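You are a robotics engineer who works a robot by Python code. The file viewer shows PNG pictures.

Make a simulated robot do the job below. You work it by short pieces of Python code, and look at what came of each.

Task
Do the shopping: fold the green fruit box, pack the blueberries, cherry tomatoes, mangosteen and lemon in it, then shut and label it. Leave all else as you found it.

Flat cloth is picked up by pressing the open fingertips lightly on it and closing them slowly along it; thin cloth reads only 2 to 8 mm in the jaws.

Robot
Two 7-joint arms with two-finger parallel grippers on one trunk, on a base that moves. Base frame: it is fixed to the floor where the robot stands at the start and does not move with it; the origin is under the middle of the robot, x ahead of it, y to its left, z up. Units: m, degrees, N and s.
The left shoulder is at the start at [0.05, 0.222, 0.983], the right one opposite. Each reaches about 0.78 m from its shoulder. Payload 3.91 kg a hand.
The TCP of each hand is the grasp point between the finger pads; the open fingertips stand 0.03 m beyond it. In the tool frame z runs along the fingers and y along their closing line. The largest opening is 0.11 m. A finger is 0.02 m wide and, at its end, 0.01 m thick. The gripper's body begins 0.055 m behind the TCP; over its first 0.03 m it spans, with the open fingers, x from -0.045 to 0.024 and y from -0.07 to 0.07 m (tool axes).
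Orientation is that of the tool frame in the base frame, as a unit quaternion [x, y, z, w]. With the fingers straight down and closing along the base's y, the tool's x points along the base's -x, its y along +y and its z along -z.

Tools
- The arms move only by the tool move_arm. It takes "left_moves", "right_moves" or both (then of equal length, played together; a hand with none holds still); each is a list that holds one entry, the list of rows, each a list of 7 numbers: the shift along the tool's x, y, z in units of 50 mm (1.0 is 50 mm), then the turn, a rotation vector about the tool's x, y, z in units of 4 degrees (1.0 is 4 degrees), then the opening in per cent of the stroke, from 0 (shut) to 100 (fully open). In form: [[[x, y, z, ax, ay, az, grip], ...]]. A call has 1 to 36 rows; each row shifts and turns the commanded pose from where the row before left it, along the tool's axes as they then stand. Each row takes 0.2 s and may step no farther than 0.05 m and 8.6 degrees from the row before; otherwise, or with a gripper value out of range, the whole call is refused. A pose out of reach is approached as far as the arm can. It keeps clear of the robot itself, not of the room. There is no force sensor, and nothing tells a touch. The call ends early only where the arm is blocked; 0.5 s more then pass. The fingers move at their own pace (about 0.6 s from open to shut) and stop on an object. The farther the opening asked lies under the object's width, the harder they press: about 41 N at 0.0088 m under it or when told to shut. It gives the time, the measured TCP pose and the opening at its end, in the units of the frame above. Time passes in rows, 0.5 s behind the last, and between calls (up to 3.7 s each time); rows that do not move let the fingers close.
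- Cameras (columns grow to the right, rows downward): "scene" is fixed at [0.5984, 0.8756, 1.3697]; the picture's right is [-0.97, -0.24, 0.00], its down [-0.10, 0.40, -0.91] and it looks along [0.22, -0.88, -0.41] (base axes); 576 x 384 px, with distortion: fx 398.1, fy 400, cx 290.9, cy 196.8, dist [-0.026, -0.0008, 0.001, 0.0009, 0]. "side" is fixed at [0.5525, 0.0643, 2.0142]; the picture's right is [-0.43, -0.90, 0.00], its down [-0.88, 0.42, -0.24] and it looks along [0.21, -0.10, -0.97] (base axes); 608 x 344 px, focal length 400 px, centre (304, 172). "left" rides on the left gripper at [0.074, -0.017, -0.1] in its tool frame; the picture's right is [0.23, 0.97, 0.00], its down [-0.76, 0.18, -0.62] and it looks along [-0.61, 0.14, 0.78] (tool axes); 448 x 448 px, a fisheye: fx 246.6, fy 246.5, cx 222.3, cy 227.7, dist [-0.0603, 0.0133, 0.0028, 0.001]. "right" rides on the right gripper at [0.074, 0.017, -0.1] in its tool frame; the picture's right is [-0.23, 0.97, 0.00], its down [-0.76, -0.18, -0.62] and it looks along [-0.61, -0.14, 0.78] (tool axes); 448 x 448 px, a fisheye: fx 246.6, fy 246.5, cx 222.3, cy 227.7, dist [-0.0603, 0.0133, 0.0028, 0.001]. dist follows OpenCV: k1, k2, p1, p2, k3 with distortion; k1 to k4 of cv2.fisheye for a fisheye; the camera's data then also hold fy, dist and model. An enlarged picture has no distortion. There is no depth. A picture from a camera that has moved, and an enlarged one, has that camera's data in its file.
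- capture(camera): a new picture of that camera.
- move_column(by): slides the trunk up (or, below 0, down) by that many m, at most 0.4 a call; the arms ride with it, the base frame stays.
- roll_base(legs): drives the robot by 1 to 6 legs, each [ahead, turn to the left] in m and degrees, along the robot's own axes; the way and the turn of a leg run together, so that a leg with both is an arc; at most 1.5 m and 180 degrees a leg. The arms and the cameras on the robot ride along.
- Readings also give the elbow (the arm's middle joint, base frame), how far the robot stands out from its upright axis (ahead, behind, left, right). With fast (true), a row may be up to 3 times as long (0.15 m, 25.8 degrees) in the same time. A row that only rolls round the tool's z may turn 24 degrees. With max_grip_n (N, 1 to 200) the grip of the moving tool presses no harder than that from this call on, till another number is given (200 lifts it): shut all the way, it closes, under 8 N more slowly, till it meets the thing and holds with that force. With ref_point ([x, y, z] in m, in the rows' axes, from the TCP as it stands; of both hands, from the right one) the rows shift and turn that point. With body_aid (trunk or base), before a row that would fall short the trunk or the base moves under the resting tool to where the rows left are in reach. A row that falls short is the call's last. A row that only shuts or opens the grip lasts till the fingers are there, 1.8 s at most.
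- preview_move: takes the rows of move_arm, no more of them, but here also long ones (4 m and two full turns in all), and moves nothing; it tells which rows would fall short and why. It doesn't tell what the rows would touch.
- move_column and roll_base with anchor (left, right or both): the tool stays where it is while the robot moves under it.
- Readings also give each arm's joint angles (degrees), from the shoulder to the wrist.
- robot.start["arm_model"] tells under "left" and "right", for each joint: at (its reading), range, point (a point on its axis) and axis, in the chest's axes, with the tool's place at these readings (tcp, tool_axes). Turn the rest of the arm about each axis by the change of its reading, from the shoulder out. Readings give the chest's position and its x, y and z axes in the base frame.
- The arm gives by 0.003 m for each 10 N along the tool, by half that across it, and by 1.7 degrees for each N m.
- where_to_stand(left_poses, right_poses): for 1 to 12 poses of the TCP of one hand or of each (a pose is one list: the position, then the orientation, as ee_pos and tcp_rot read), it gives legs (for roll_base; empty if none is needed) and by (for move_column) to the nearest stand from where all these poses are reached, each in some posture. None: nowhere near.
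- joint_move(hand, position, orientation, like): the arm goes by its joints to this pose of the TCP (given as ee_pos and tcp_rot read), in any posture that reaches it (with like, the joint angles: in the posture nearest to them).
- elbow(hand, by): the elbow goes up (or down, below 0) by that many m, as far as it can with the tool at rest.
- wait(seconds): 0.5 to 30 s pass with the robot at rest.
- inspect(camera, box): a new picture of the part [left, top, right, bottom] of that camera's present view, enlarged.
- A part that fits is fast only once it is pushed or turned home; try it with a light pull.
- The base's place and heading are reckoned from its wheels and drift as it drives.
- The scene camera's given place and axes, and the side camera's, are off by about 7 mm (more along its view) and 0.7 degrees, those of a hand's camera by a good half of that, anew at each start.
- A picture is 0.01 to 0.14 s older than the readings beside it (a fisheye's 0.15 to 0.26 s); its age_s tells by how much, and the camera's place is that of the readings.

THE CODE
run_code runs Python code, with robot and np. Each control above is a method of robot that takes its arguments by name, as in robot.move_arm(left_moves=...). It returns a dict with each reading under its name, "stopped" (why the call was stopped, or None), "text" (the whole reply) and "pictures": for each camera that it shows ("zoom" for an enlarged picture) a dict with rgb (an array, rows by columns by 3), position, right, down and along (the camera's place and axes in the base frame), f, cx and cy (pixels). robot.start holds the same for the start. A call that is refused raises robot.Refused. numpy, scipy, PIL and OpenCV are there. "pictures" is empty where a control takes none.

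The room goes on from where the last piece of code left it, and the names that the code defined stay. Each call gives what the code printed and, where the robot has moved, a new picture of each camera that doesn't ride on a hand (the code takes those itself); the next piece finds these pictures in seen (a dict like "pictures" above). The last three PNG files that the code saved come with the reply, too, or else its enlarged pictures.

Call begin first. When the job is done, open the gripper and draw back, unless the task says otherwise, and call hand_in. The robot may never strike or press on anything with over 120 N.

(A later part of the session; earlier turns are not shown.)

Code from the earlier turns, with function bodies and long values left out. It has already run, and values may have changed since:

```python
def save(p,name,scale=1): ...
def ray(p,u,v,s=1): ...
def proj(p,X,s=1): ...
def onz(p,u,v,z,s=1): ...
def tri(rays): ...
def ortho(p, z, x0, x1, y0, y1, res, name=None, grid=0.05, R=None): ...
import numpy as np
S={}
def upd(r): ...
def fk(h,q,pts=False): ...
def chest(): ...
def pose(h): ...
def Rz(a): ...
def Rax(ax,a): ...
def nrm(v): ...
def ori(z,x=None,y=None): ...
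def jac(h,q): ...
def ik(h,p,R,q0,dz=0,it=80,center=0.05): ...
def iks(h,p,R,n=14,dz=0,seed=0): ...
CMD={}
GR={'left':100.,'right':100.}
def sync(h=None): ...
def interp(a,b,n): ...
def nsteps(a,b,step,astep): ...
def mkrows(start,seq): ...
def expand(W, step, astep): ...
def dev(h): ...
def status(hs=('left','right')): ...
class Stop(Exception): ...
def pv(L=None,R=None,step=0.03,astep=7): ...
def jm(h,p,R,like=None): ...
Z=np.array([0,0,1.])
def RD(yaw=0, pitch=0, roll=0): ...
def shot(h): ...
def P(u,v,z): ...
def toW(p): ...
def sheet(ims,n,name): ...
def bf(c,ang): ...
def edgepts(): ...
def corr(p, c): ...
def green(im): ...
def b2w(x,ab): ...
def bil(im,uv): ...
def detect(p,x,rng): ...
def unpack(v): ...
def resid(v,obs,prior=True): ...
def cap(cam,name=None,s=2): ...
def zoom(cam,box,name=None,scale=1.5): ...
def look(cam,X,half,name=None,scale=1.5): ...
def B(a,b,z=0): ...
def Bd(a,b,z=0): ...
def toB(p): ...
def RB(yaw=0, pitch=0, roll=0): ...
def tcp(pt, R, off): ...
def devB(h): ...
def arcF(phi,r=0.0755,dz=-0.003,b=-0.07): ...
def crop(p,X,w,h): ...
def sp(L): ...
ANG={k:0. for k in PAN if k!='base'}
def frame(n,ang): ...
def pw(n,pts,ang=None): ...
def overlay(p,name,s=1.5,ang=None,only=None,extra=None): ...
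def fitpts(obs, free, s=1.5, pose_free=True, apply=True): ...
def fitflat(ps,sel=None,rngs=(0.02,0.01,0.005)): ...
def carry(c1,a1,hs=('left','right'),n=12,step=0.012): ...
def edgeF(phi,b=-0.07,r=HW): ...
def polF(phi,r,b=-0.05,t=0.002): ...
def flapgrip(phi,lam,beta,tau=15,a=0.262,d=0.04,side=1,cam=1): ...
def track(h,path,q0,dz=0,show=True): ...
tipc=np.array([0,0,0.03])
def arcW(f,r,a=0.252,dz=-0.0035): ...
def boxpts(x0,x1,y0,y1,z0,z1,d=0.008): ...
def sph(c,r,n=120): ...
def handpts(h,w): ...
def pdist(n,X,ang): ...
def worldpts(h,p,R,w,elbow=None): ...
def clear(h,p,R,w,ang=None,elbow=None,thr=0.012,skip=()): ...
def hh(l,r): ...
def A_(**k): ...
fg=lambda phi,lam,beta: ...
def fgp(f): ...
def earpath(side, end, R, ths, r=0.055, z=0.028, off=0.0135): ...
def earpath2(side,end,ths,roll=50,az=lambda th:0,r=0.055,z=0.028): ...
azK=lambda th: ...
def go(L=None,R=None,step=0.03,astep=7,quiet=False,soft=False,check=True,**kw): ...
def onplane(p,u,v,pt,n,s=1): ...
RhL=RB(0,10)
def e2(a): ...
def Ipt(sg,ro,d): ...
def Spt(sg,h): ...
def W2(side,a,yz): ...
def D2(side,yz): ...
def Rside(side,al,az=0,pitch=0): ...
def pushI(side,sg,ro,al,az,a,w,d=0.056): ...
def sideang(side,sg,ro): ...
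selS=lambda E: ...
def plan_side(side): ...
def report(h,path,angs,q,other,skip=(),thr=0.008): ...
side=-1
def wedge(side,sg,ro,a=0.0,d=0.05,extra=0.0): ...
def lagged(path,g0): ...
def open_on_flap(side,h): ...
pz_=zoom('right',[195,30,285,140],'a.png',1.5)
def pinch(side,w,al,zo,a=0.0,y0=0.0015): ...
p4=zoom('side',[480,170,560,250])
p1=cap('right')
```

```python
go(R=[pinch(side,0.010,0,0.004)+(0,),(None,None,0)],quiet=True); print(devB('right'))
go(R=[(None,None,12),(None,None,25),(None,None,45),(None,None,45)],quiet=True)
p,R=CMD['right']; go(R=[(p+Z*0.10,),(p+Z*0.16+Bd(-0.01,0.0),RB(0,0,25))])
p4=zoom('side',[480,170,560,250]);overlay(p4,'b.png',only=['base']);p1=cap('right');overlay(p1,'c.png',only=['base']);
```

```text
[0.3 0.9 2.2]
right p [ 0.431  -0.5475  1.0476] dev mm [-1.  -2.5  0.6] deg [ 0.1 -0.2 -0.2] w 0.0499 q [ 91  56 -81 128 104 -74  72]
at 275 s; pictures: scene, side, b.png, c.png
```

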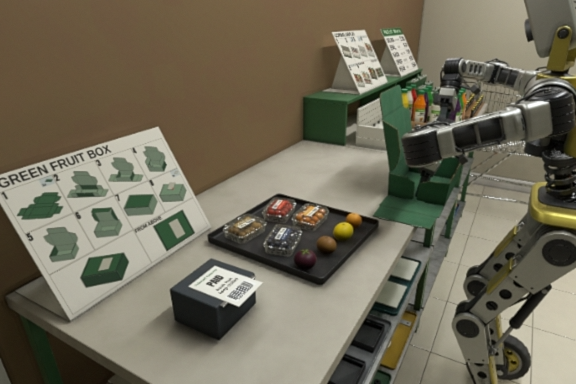

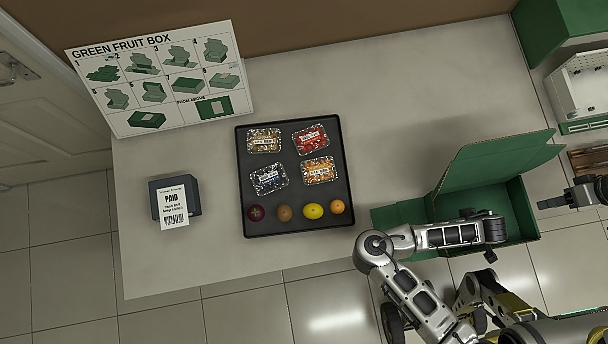

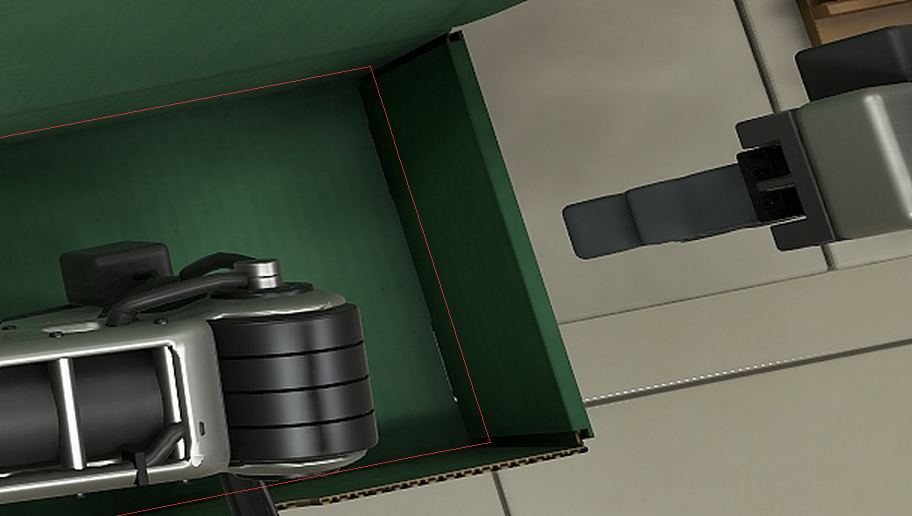

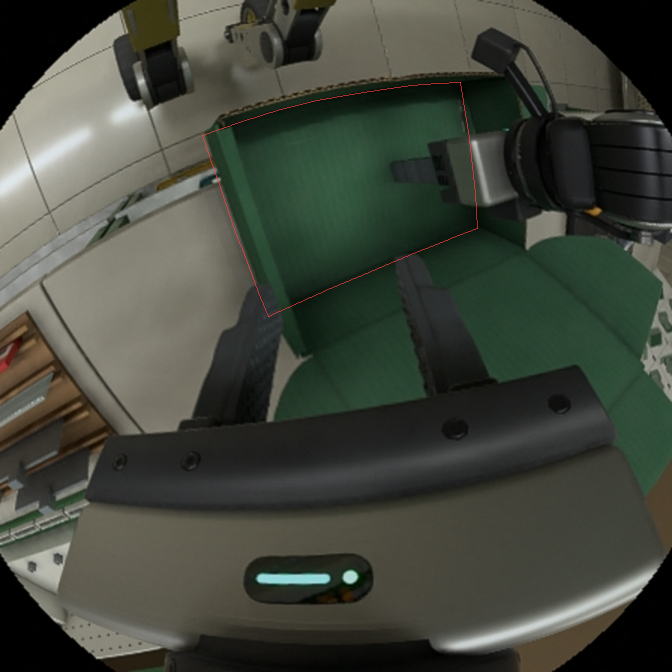

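```python
p,R=CMD['left']
go(L=[(p+Z*0.02,),(p+Z*0.10+Bd(-0.015,0),),(B(-0.04,0.15,0.17),RB(0,10,-20)),(B(-0.05,0.26,0.19),RB(0,10,-35),20)],quiet=True)
hR=tcp(B(0.005,-0.05,-0.004),RhL,tipc); print(clear('right',hR,RhL,0.06,thr=.02))
go(R=[(hR+Z*0.12+Bd(-0.01,0),RhL,55),(hR+Z*0.02,)],quiet=True)
go(R=[(hR,)],step=0.01)
p3=zoom('side',[380,130,580,270]);p2=cap('left'); fitflat([p3,p2],sel=lambda E:(E[:,1]>0.213)&(np.abs(E[:,0])<0.087),rngs=(0.006,0.004))
overlay(p3,'a.png');p1=look('scene',B(0.03,0.12,0.13),0.17);overlay(p1,'b.png');overlay(p2,'c.png');
```

```text
['fing-table -3', 'fing-base -1', 'body-eFR 19', 'body-SR 16', 'body-PR 8', 'body-IR 6']
right p [ 0.4601 -0.4755  0.8832] dev mm [-0.6 -0.7  4.7] deg [ 0.  -0.3  0.2] w 0.0609 q [  87   22 -106  118   68  -78   99]
fit n [17, 26] rms 0.26 centre [0.3476 0.017  0.853 ] ang rel 0.45
at 281 s; pictures: scene, side, a.png, b.png, c.png
```

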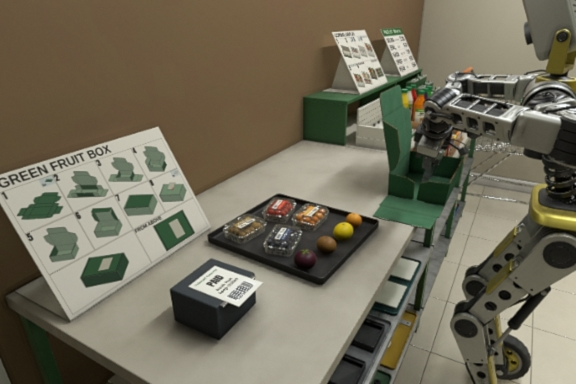

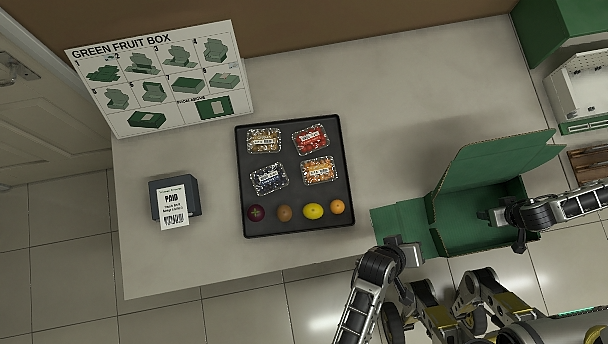

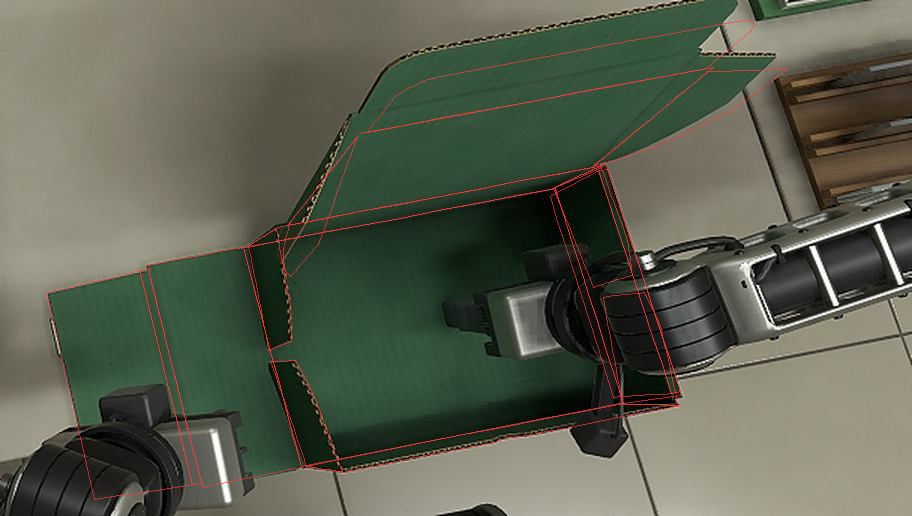

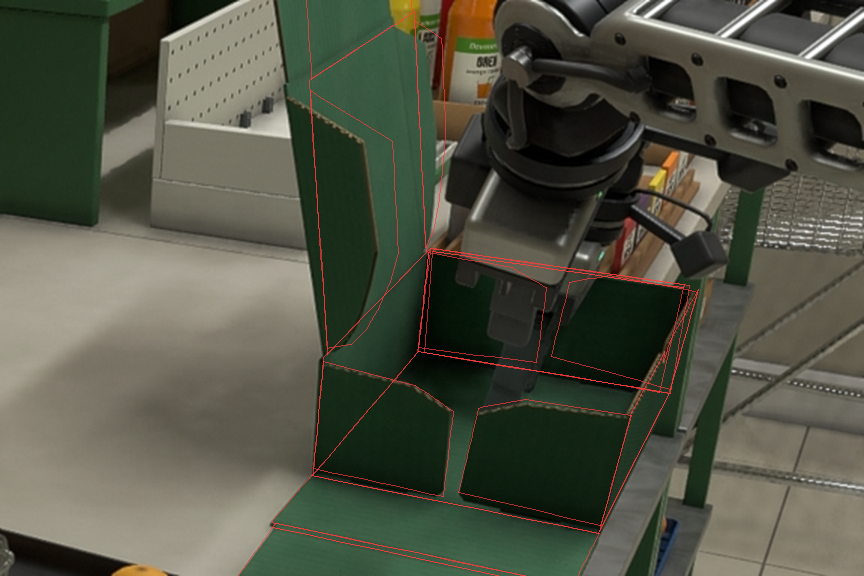

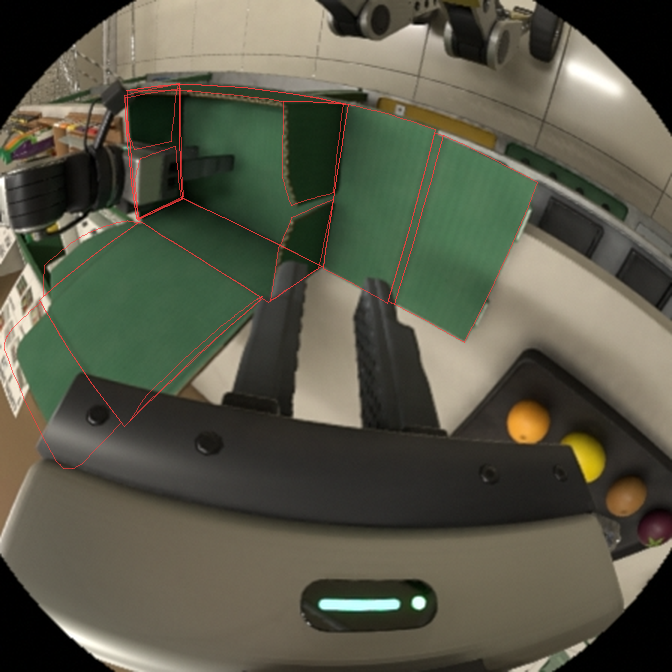

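```python
fitpts([(p1,'lid',(.34,.12),(287,84)),(p1,'WL',(.309,.1895),(363,141)),(p1,'WL',(.243,.1895),(378,250)),(p3,'lid',(.34,.12),(351,115)),(p3,'WR',(.309,-.1895),(774,56)),(p3,'WL',(.243,.1895),(285,256)),(p1,'K',(.1675,.128),(323,357))],['K','lid','WL'],pose_free=False)
fgl=lambda beta,tau=-40: flapgrip(ANG['K'],ANG['lid'],beta,tau=tau,a=0.278,d=0.05,cam=-1)
bs=[ANG['WL'],40,20,0,-15,-30]
p,R=fgl(bs[0])
q=report('left',[(p-0.07*R[:,2],R,20)]+[fgl(b)+(2,) for b in bs],[ANG]+[A_(WL=b) for b in bs],S['left_joint angles'],None,thr=0.015)
go(L=[(p-0.09*R[:,2],R,20),(p-0.04*R[:,2],)])
overlay(cap('left'),'c.png');
```

```text
res [-1.1 -1.7 -0.  -3.5  0.1 -2.   1.2 -1.   5.2 -2.3 -4.   5.3 -1.1  0.7]
centre [0.3476 0.017  0.853 ] ang rel 0.45 {'K': np.float64(88.5), 'lid': np.float64(-12.2), 'WL': np.float64(52.1)}
[0.047 0.182 0.251] w0.022 [ 76  74 -54 131  95 -70  24]  ['fing-WL 13'] (0.172, 'fing', 'body')
[0.078 0.149 0.197] w0.002 [ 70  66 -60 128  81 -65  28]  ['fing-WL -0'] (0.139, 'fing', 'body')
[0.085 0.157 0.196] w0.002 [ 67  67 -57 121  95 -62   6]  ['fing-WL -0'] (0.146, 'fing', 'body')
[0.1   0.165 0.192] w0.002 [ 62  61 -52 106 112 -71 -26]  ['fing-WL -0'] (0.154, 'fing', 'body')
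[0.117 0.167 0.188] w0.002 [ 63  51 -50  87 120 -88 -49]  ['fing-WL -0'] (0.161, 'fing', 'body')
[0.129 0.165 0.185] w0.002 [  66   41  -51   72  122 -101  -63]  ['fing-WL -0'] (0.165, 'fing', 'body')
[0.141 0.16  0.182] w0.002 [  73   31  -56   54  122 -114  -79]  ['fing-WL -0'] (0.168, 'fing', 'body')
left p [ 0.573  -0.2802  1.0817] dev mm [-0.2 -1.8  0.6] deg [ 0.1 -0.1  0.2] w 0.0214 q [ 75  71 -58 130  89 -67  26]
at 283 s; pictures: scene, side, c.png
```

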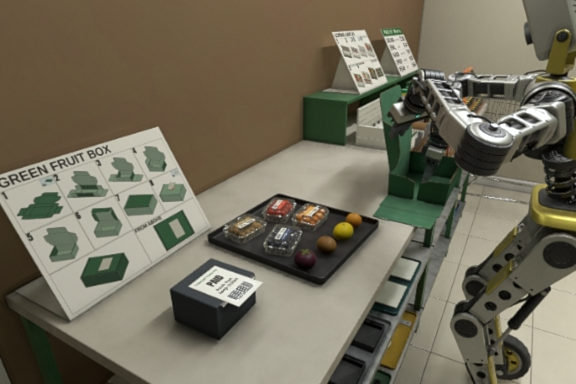

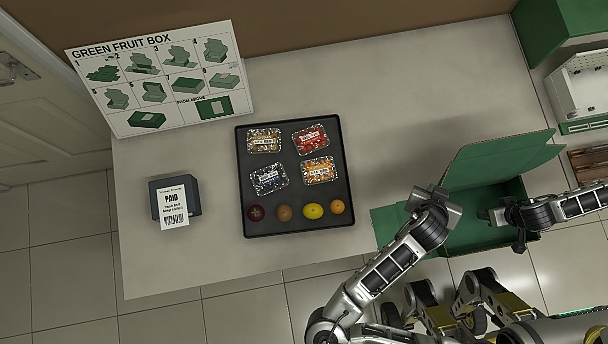

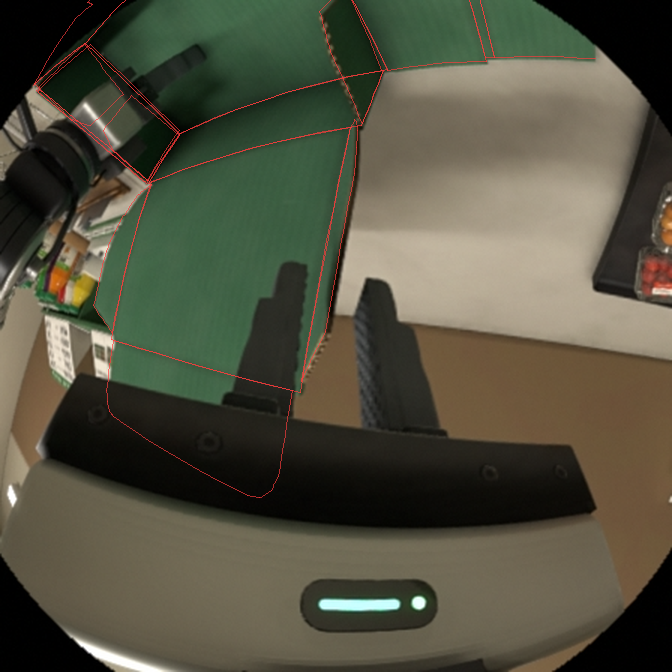

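```python
go(L=[(p,R,15)],step=0.015,quiet=True)
go(L=[(None,None,0),(None,None,0)],quiet=True); print(S['left_gripper_width'])
go(L=[fgl(b) for b in np.arange(46,-24,-6)]+[fgl(-23)])
go(L=[fgl(b) for b in (-15,-7,0,6)],quiet=True)
go(L=[(None,None,22),(None,None,22)],quiet=True)
p,R=CMD['left']; go(L=[(p-0.07*R[:,2],R)])
ANG['WL']=6
p3=zoom('side',[380,130,580,270]);overlay(p3,'a.png');overlay(cap('left'),'c.png');
```

```text
0.0022
left p [ 0.6463 -0.301   1.0369] dev mm [1.8 1.7 0.6] deg [-0.2 -0.2  0.1] w 0.0022 q [  72   38  -59   63  126 -106  -73]
left p [ 0.6413 -0.241   1.0879] dev mm [0.1 1.1 0.7] deg [ 0.1 -0.3  0. ] w 0.0244 q [ 72  59 -55  86 126 -89 -47]
at 291 s; pictures: scene, side, a.png, c.png
```

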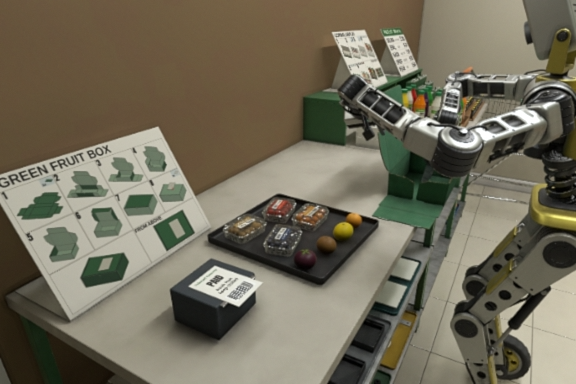

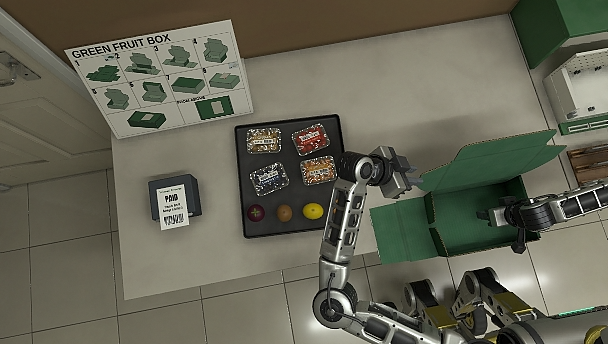

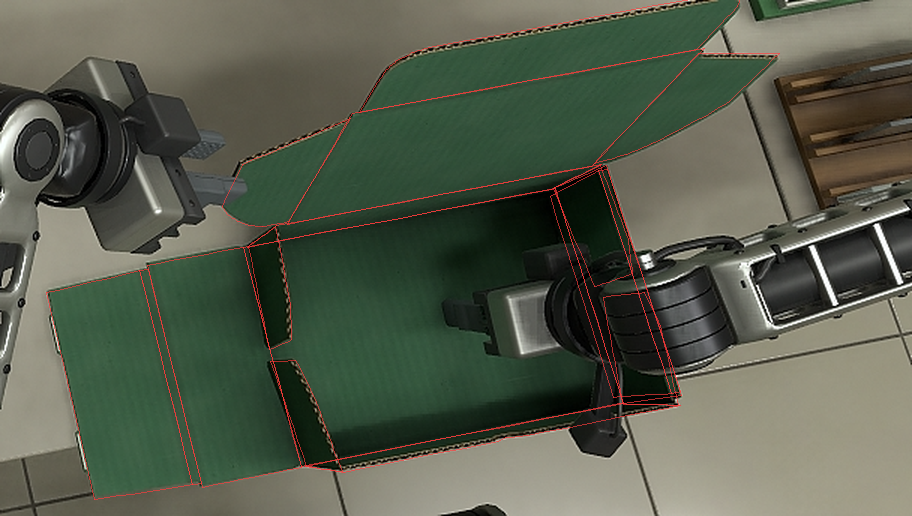

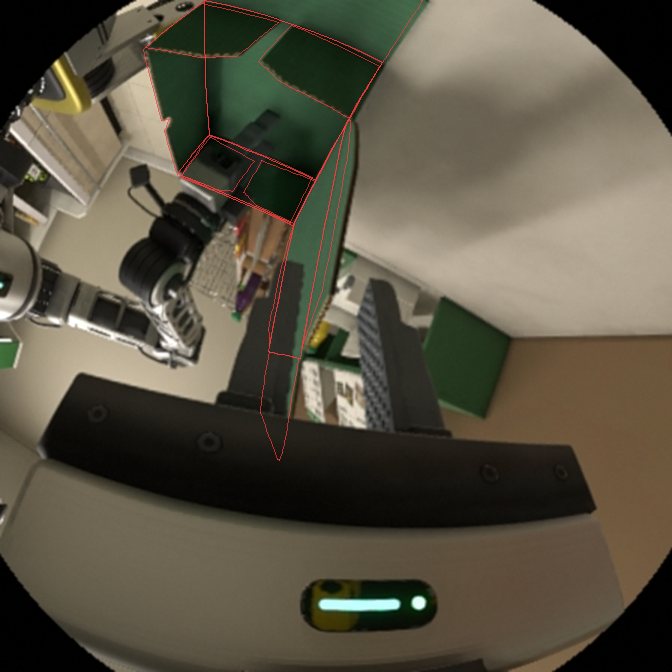

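```python
ANG.update(WL=2,eFL=86)
side=1; ph1=plan_side(side); path1=[pushI(side,sg,ro,al,az,a,0) for sg,ro,al,az,a in ph1]
p0,R0,_=path1[0]; up=-side*R0[:,1]
p,R=CMD['left']
way=[(p+Bd(0,0.03,0),R),(B(0.03,0.29,0.17),Rside(1,45,0),0),(B(-0.05,0.33,0.12),R0),(p0-0.09*R0[:,2]-0.009*up+Z*0.03,R0),(p0-0.06*R0[:,2]-0.009*up,),(p0-0.009*up,)]
bad=[clear('left',p,R,g*0.0011,thr=0.004) for p,R,g in expand({'left':way},0.02,7)['left']]; print([b for b in bad if b], toW(np.vstack(list(worldpts('left',p0-0.008*up,R0,0).values()))).max(0))
go(L=way,step=0.025)
go(L=path1[:8],step=0.015); print(devB('right'),devB('left'))
ANG.update(sideang(side,57,17))
overlay(look('scene',B(0.0,0.16,0.08),0.14),'a.png');overlay(cap('left'),'c.png');
```

```text
[['fing-IL 1']] [0.3019 0.49   1.0232]
left p [ 0.4781 -0.1085  0.8438] dev mm [-0.5 -0.4  0.3] deg [-0.2 -0.3 -0.1] w 0.0003 q [  58  101 -105  119  141  -28  -10]
left p [ 0.5246 -0.2114  0.9896] dev mm [ 1.2 -0.8  2. ] deg [-0.2 -0.2 -0. ] w 0.0003 q [ 65  85 -72 121 124 -63  25]
[-0.5  0.6  5.4] [ 1.3 -0.5  2. ]
at 302 s; pictures: scene, side, a.png, c.png
```

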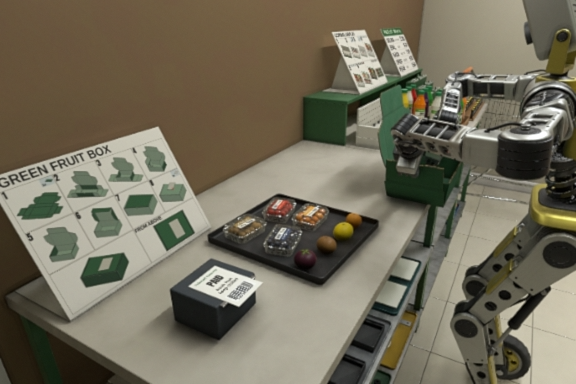

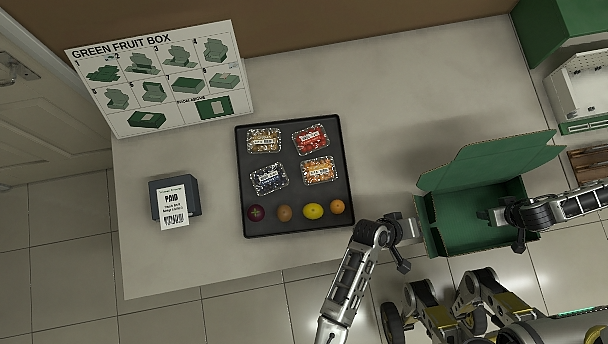

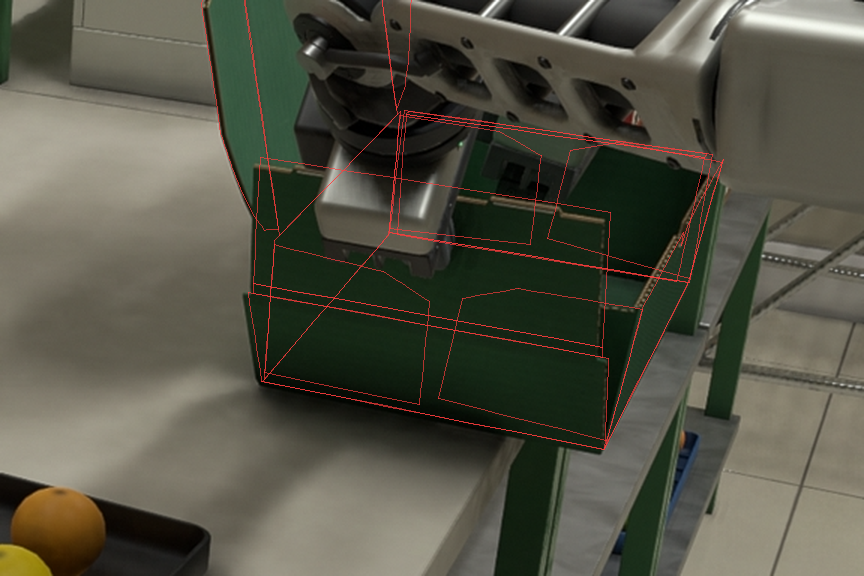

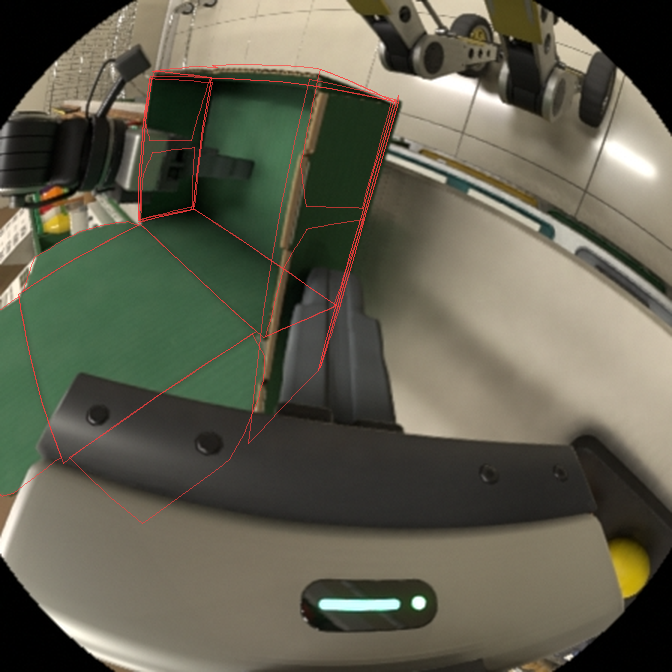

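```python
go(L=path1[8:],step=0.012); print(devB('right'),devB('left'))
open_on_flap(side,'L')
go(L=[wedge(side,90,ro,extra=e) for ro,e in((72,0.004),(80,0.001),(90,0))],step=0.01,max_grip_n=15); print(devB('right'),devB('left'))
ANG.update(sideang(side,90,90))
overlay(cap('left'),'c.png');overlay(look('scene',B(0.0,0.12,0.06),0.12),'a.png');
```

```text
left p [ 0.5006 -0.3183  0.9951] dev mm [ 0.4 -0.5 -0.7] deg [ 0.2 -0.3  0.2] w 0.0003 q [ 76  63 -76 128 101 -66  62]
[-0.4  0.6  5.4] [ 0.5 -0.4 -0.7]
left p [ 0.5079 -0.3015  0.9391] dev mm [ 3.2 -0.7  0.4] deg [-0.2 -0.3 -0.2] w 0.1004 q [ 58  72 -76 122 118 -46  28]
left p [ 0.5041 -0.3067  0.9283] dev mm [ 0.9 -0.5 -0.8] deg [-0.1 -0.1  0.1] w 0.0867 q [ 63  69 -80 123 106 -48  40]
[-0.5  0.6  5.4] [ 1.  -0.2 -0.8]
at 311 s; pictures: scene, side, c.png, a.png
```

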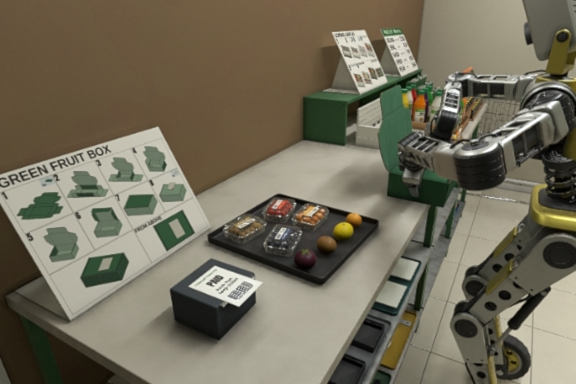

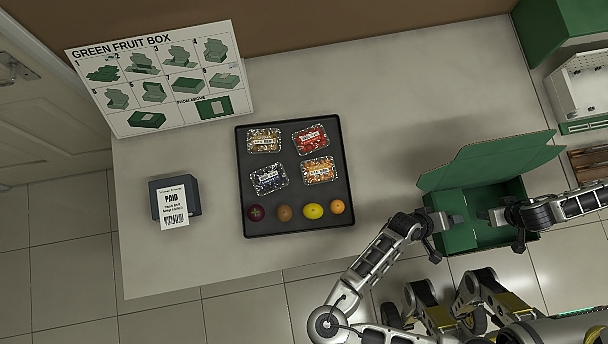

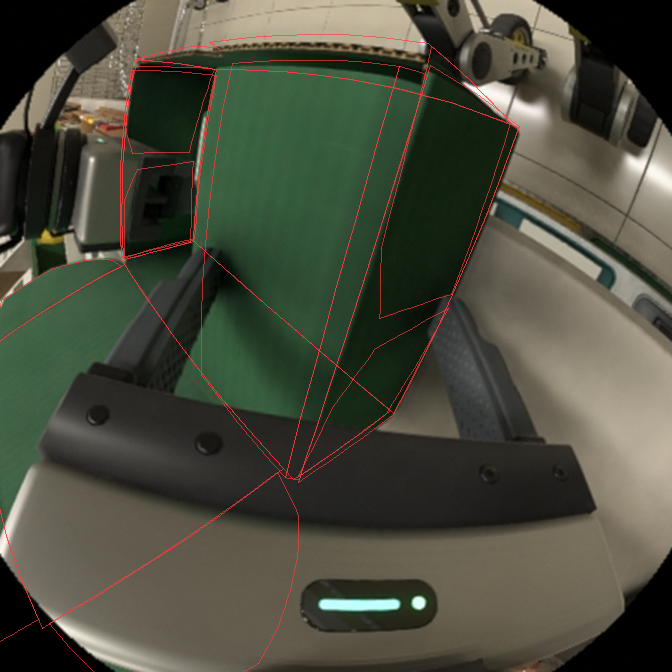

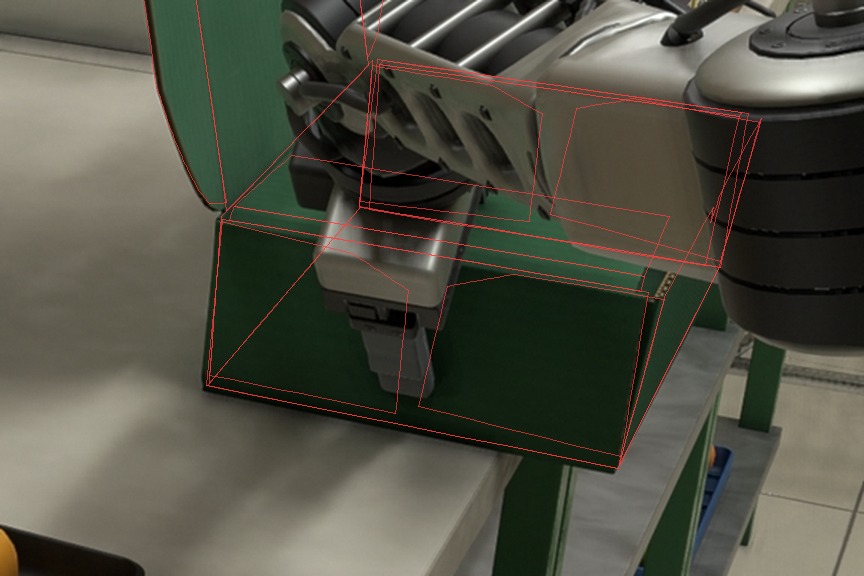

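```python
upd(robot.wait(seconds=0.7)); print(S['left_gripper_width'],GR['left']*0.0011)
go(L=lagged([wedge(side,90,ro) for ro in (95,100,105)],GR['left']),step=0.01); print(devB('right'),devB('left'), GR['left']*0.0011)
ANG.update(sideang(side,90,105))
overlay(cap('left'),'c.png');p3=zoom('side',[410,180,500,265]);overlay(p3,'a.png');
```

```text
0.0787 0.07971478217610913
left p [ 0.5042 -0.3095  0.926 ] dev mm [ 1.6 -0.8  1.2] deg [-0.3 -0.2  0.1] w 0.0705 q [ 66  66 -82 125  97 -53  50]
[-0.4  0.6  5.4] [ 1.8 -0.3  1.2] 0.07013898663564049
at 314 s; pictures: scene, side, c.png, a.png
```

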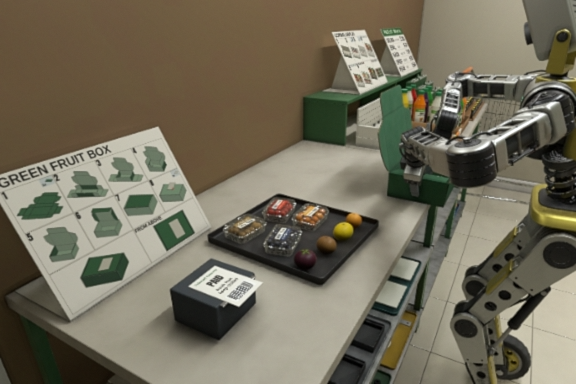

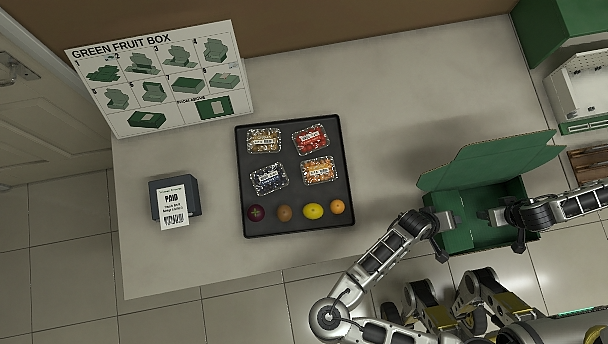

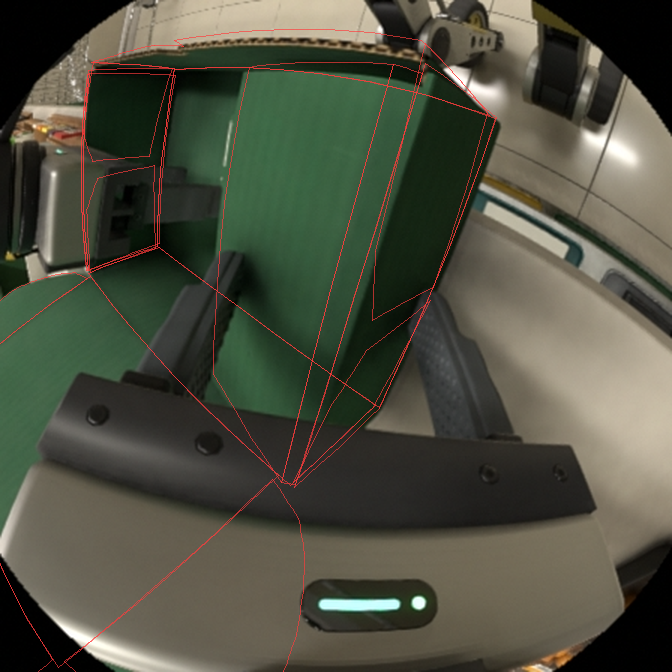

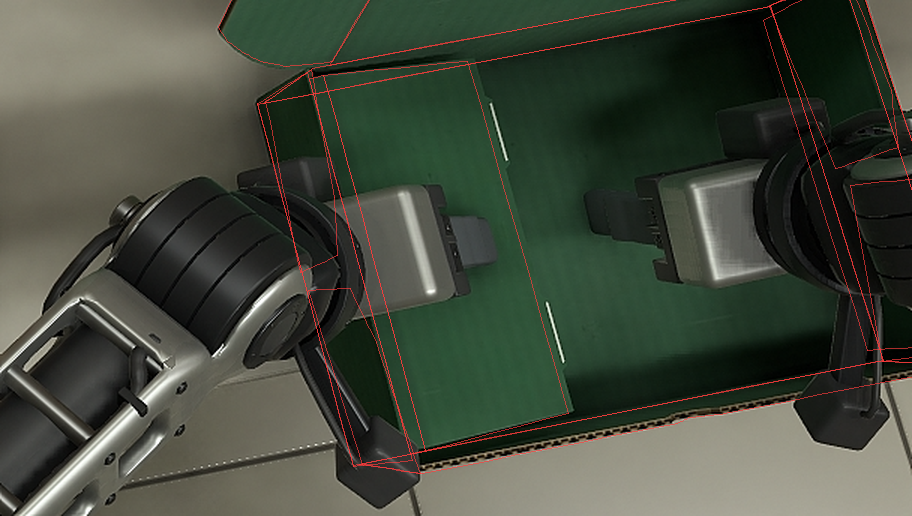

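```python
go(L=lagged([wedge(side,90,ro) for ro in np.arange(110,156,5)],GR['left']),step=0.01); print(devB('right'),devB('left'), GR['left']*0.0011)
go(L=[pinch(side,0.036,8,0.016)+(0.038/0.0011,),pinch(side,0.040,4,0.004)+(0.042/0.0011,)],step=0.008,max_grip_n=40); print(devB('right'),devB('left'))
go(L=[pinch(side,0.034,2,0.004)+(0.036/0.0011,),pinch(side,0.028,0,0.004)+(0.03/0.0011,),(None,None,0.024/0.0011)],quiet=True); print(S['left_gripper_width'],devB('left'))
go(L=[pinch(side,0.024,0,0.004)+(0,),(None,None,0),(None,None,0)],max_grip_n=200); print(devB('right'),devB('left'))
ANG.update(sideang(side,90,180))
overlay(cap('left'),'c.png',only=['base']);p3=zoom('side',[410,180,500,265]);overlay(p3,'a.png',only=['base']);
```

```text
left p [ 0.503  -0.3088  0.9112] dev mm [ 0.3 -0.7 -1.2] deg [-0.2 -0.3  0.1] w 0.0321 q [ 74  53 -87 126  80 -76  73]
[-0.4  0.6  5.4] [ 0.4 -0.6 -1.2] 0.03145563312906478
left p [ 0.5006 -0.3168  0.888 ] dev mm [ 0.2 -0.  -0.3] deg [ 0.1 -0.1  0. ] w 0.0424 q [ 74  45 -90 123  75 -82  79]
[-0.4  0.7  5.4] [ 0.2  0.  -0.3]
0.0279 [1.3 0.2 1.7]
left p [ 0.5029 -0.3072  0.8888] dev mm [1.  3.9 1.8] deg [-0.5 -0.2 -0.1] w 0.0166 q [ 76  44 -93 123  75 -85  80]
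[-0.4  0.3  5.5] [-0.1  4.   1.8]
at 321 s; pictures: scene, side, c.png, a.png
```

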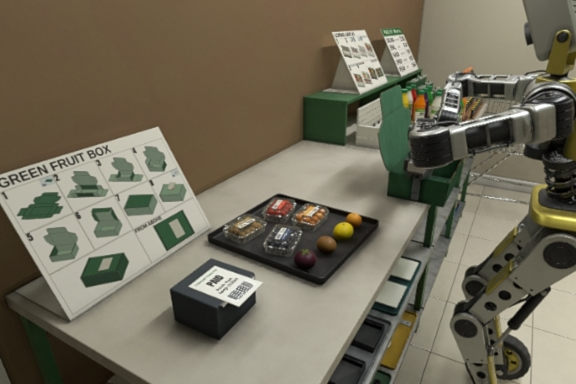

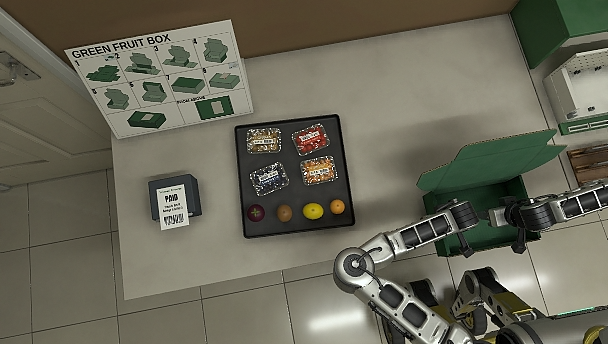

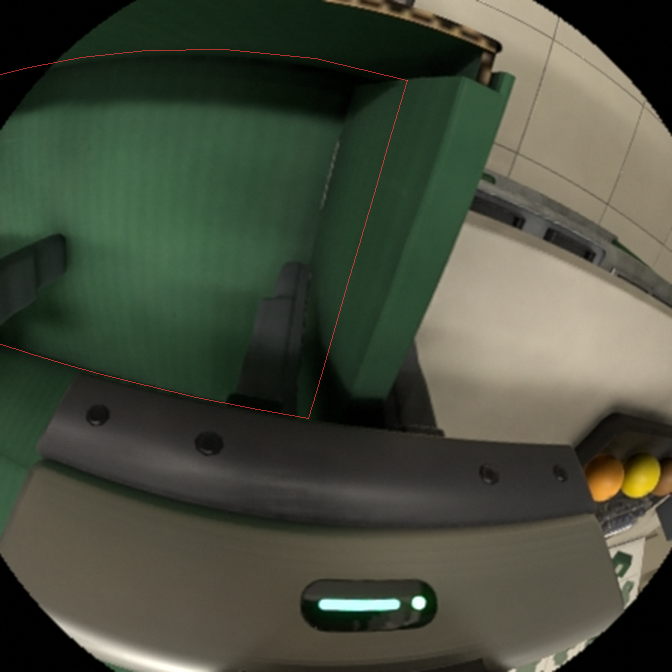

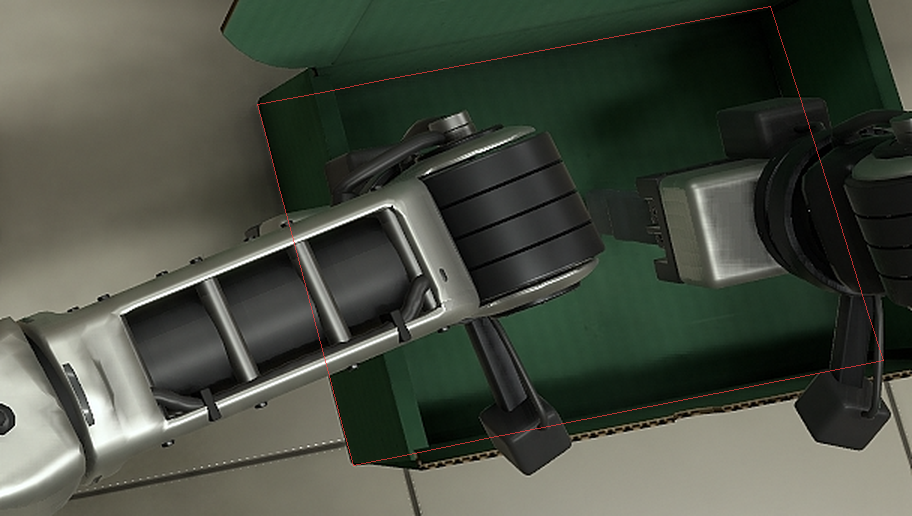

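```python
upd(robot.wait(seconds=0.5)); print(S['left_gripper_width'])
for w in (0.016,0.010,0.006):
    go(L=[pinch(side,w,0,0.004)+(0,),(None,None,0)],quiet=True); print(w,S['left_gripper_width'],devB('left'),devB('right'))
    if S['left_gripper_width']<0.0105: break
overlay(cap('left'),'c.png',only=['base']);
```

```text
0.0086
0.016 0.0086 [0.7 2.5 2. ] [-0.6 -2.3  5.2]
at 322 s; pictures: scene, side, c.png
```

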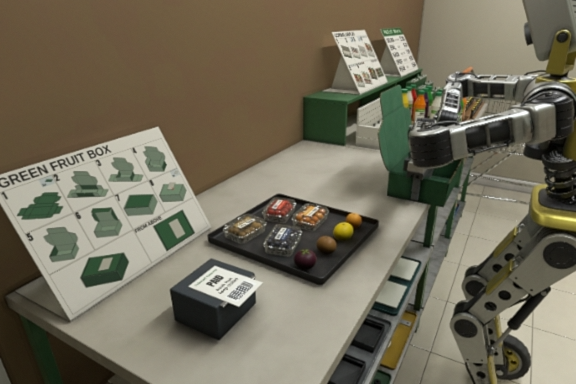

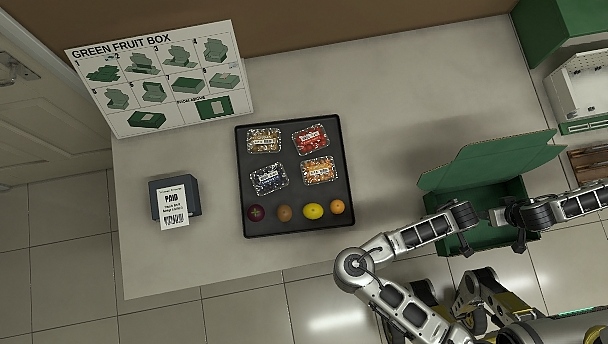

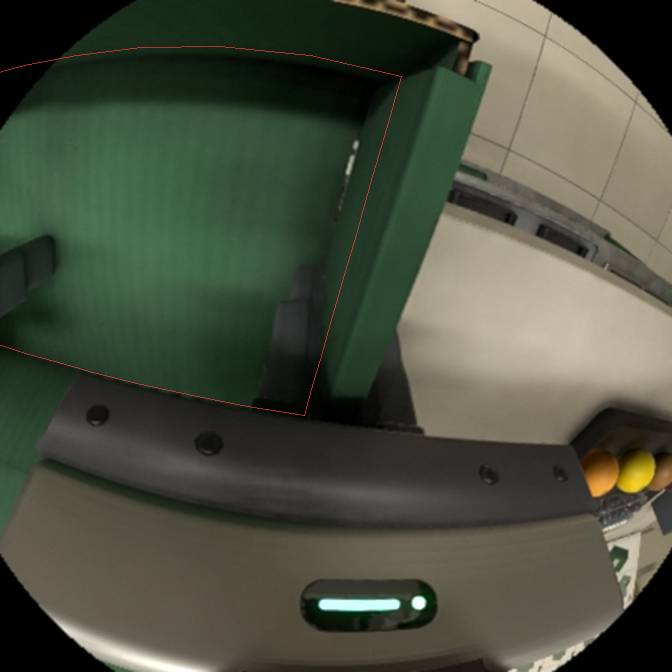

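```python
go(L=[pinch(side,0.011,0,0.004)+(0,),(None,None,0)],quiet=True)
go(L=[(None,None,12),(None,None,25),(None,None,45),(None,None,45)],quiet=True)
p,R=CMD['left']; go(L=[(p+Z*0.10,),(B(-0.03,0.19,0.19),RB(0,5,-25))])
overlay(cap('left'),'c.png',only=['base']);p3=zoom('side',[410,165,550,265]);overlay(p3,'a.png',only=['base']);
pt=zoom('side',[225,110,365,240],'b.png',2)
```

```text
left p [ 0.4929 -0.2334  1.0436] dev mm [1.6 0.7 0.6] deg [ 0.1 -0.1 -0. ] w 0.0497 q [ 83  79 -70 135 108 -76  55]
at 327 s; pictures: scene, side, c.png, a.png, b.png
```

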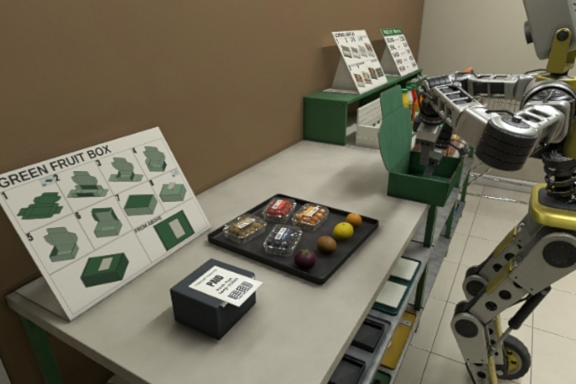

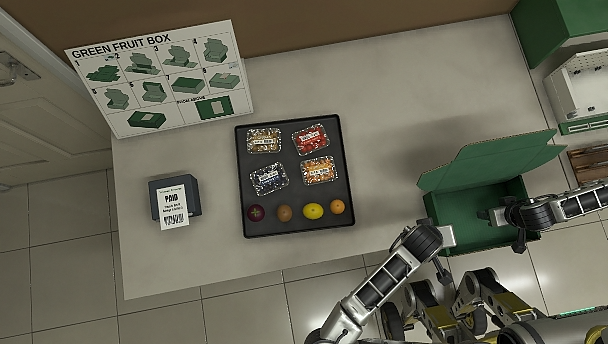

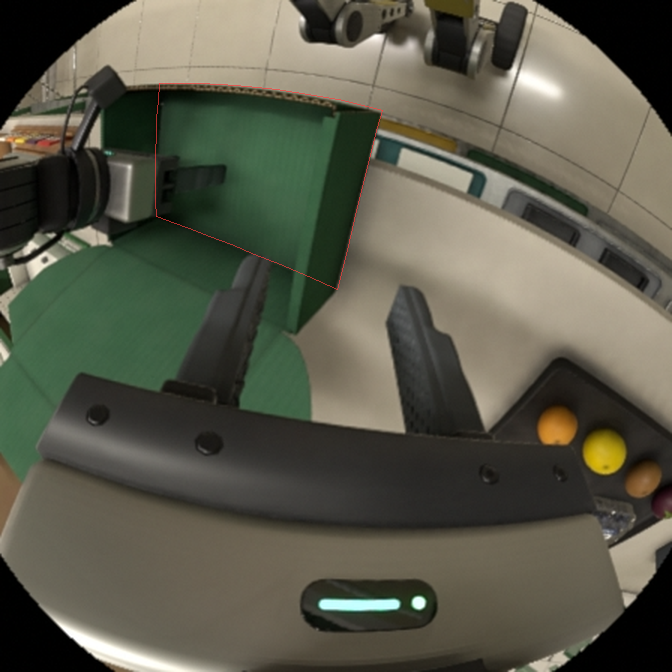

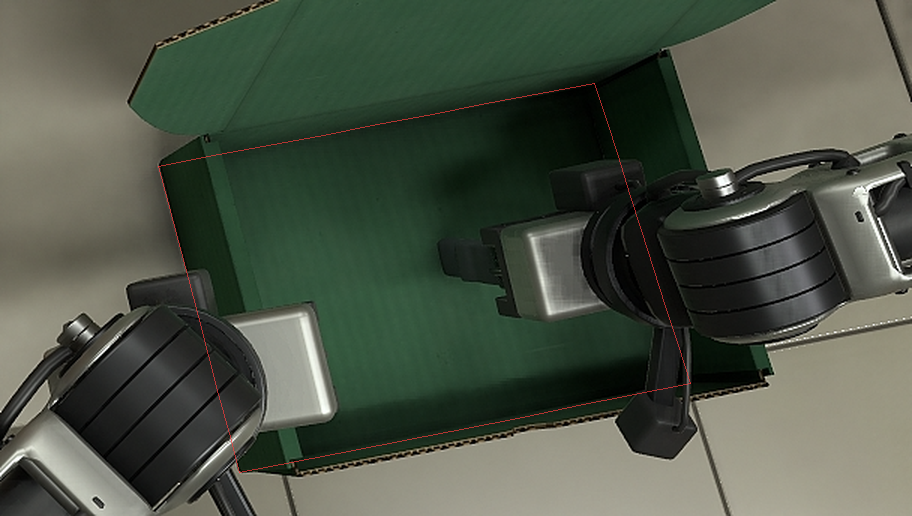

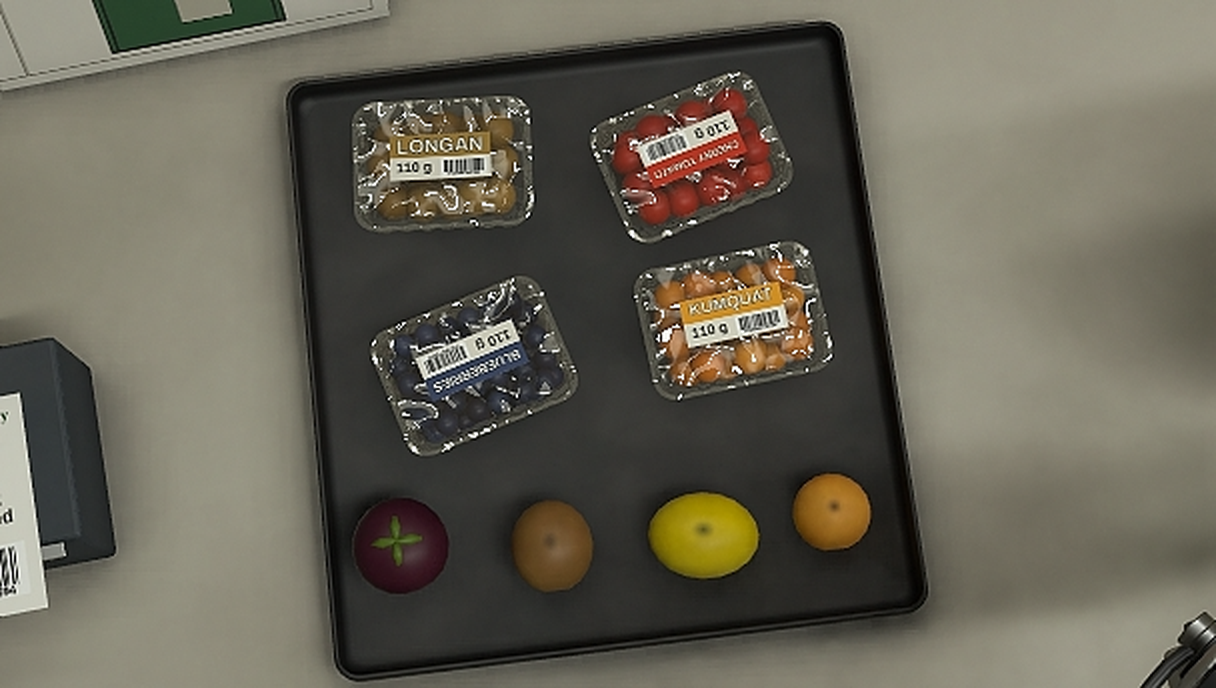

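```python
ps2=zoom('scene',[215,185,375,285],'a.png',2)
pd1=zoom('scene',[160,250,280,345],'b.png',1.5)
pd2=zoom('side',[130,165,225,240],'c.png',1.5)
```

```text
at 327 s; pictures: a.png, b.png, c.png
```

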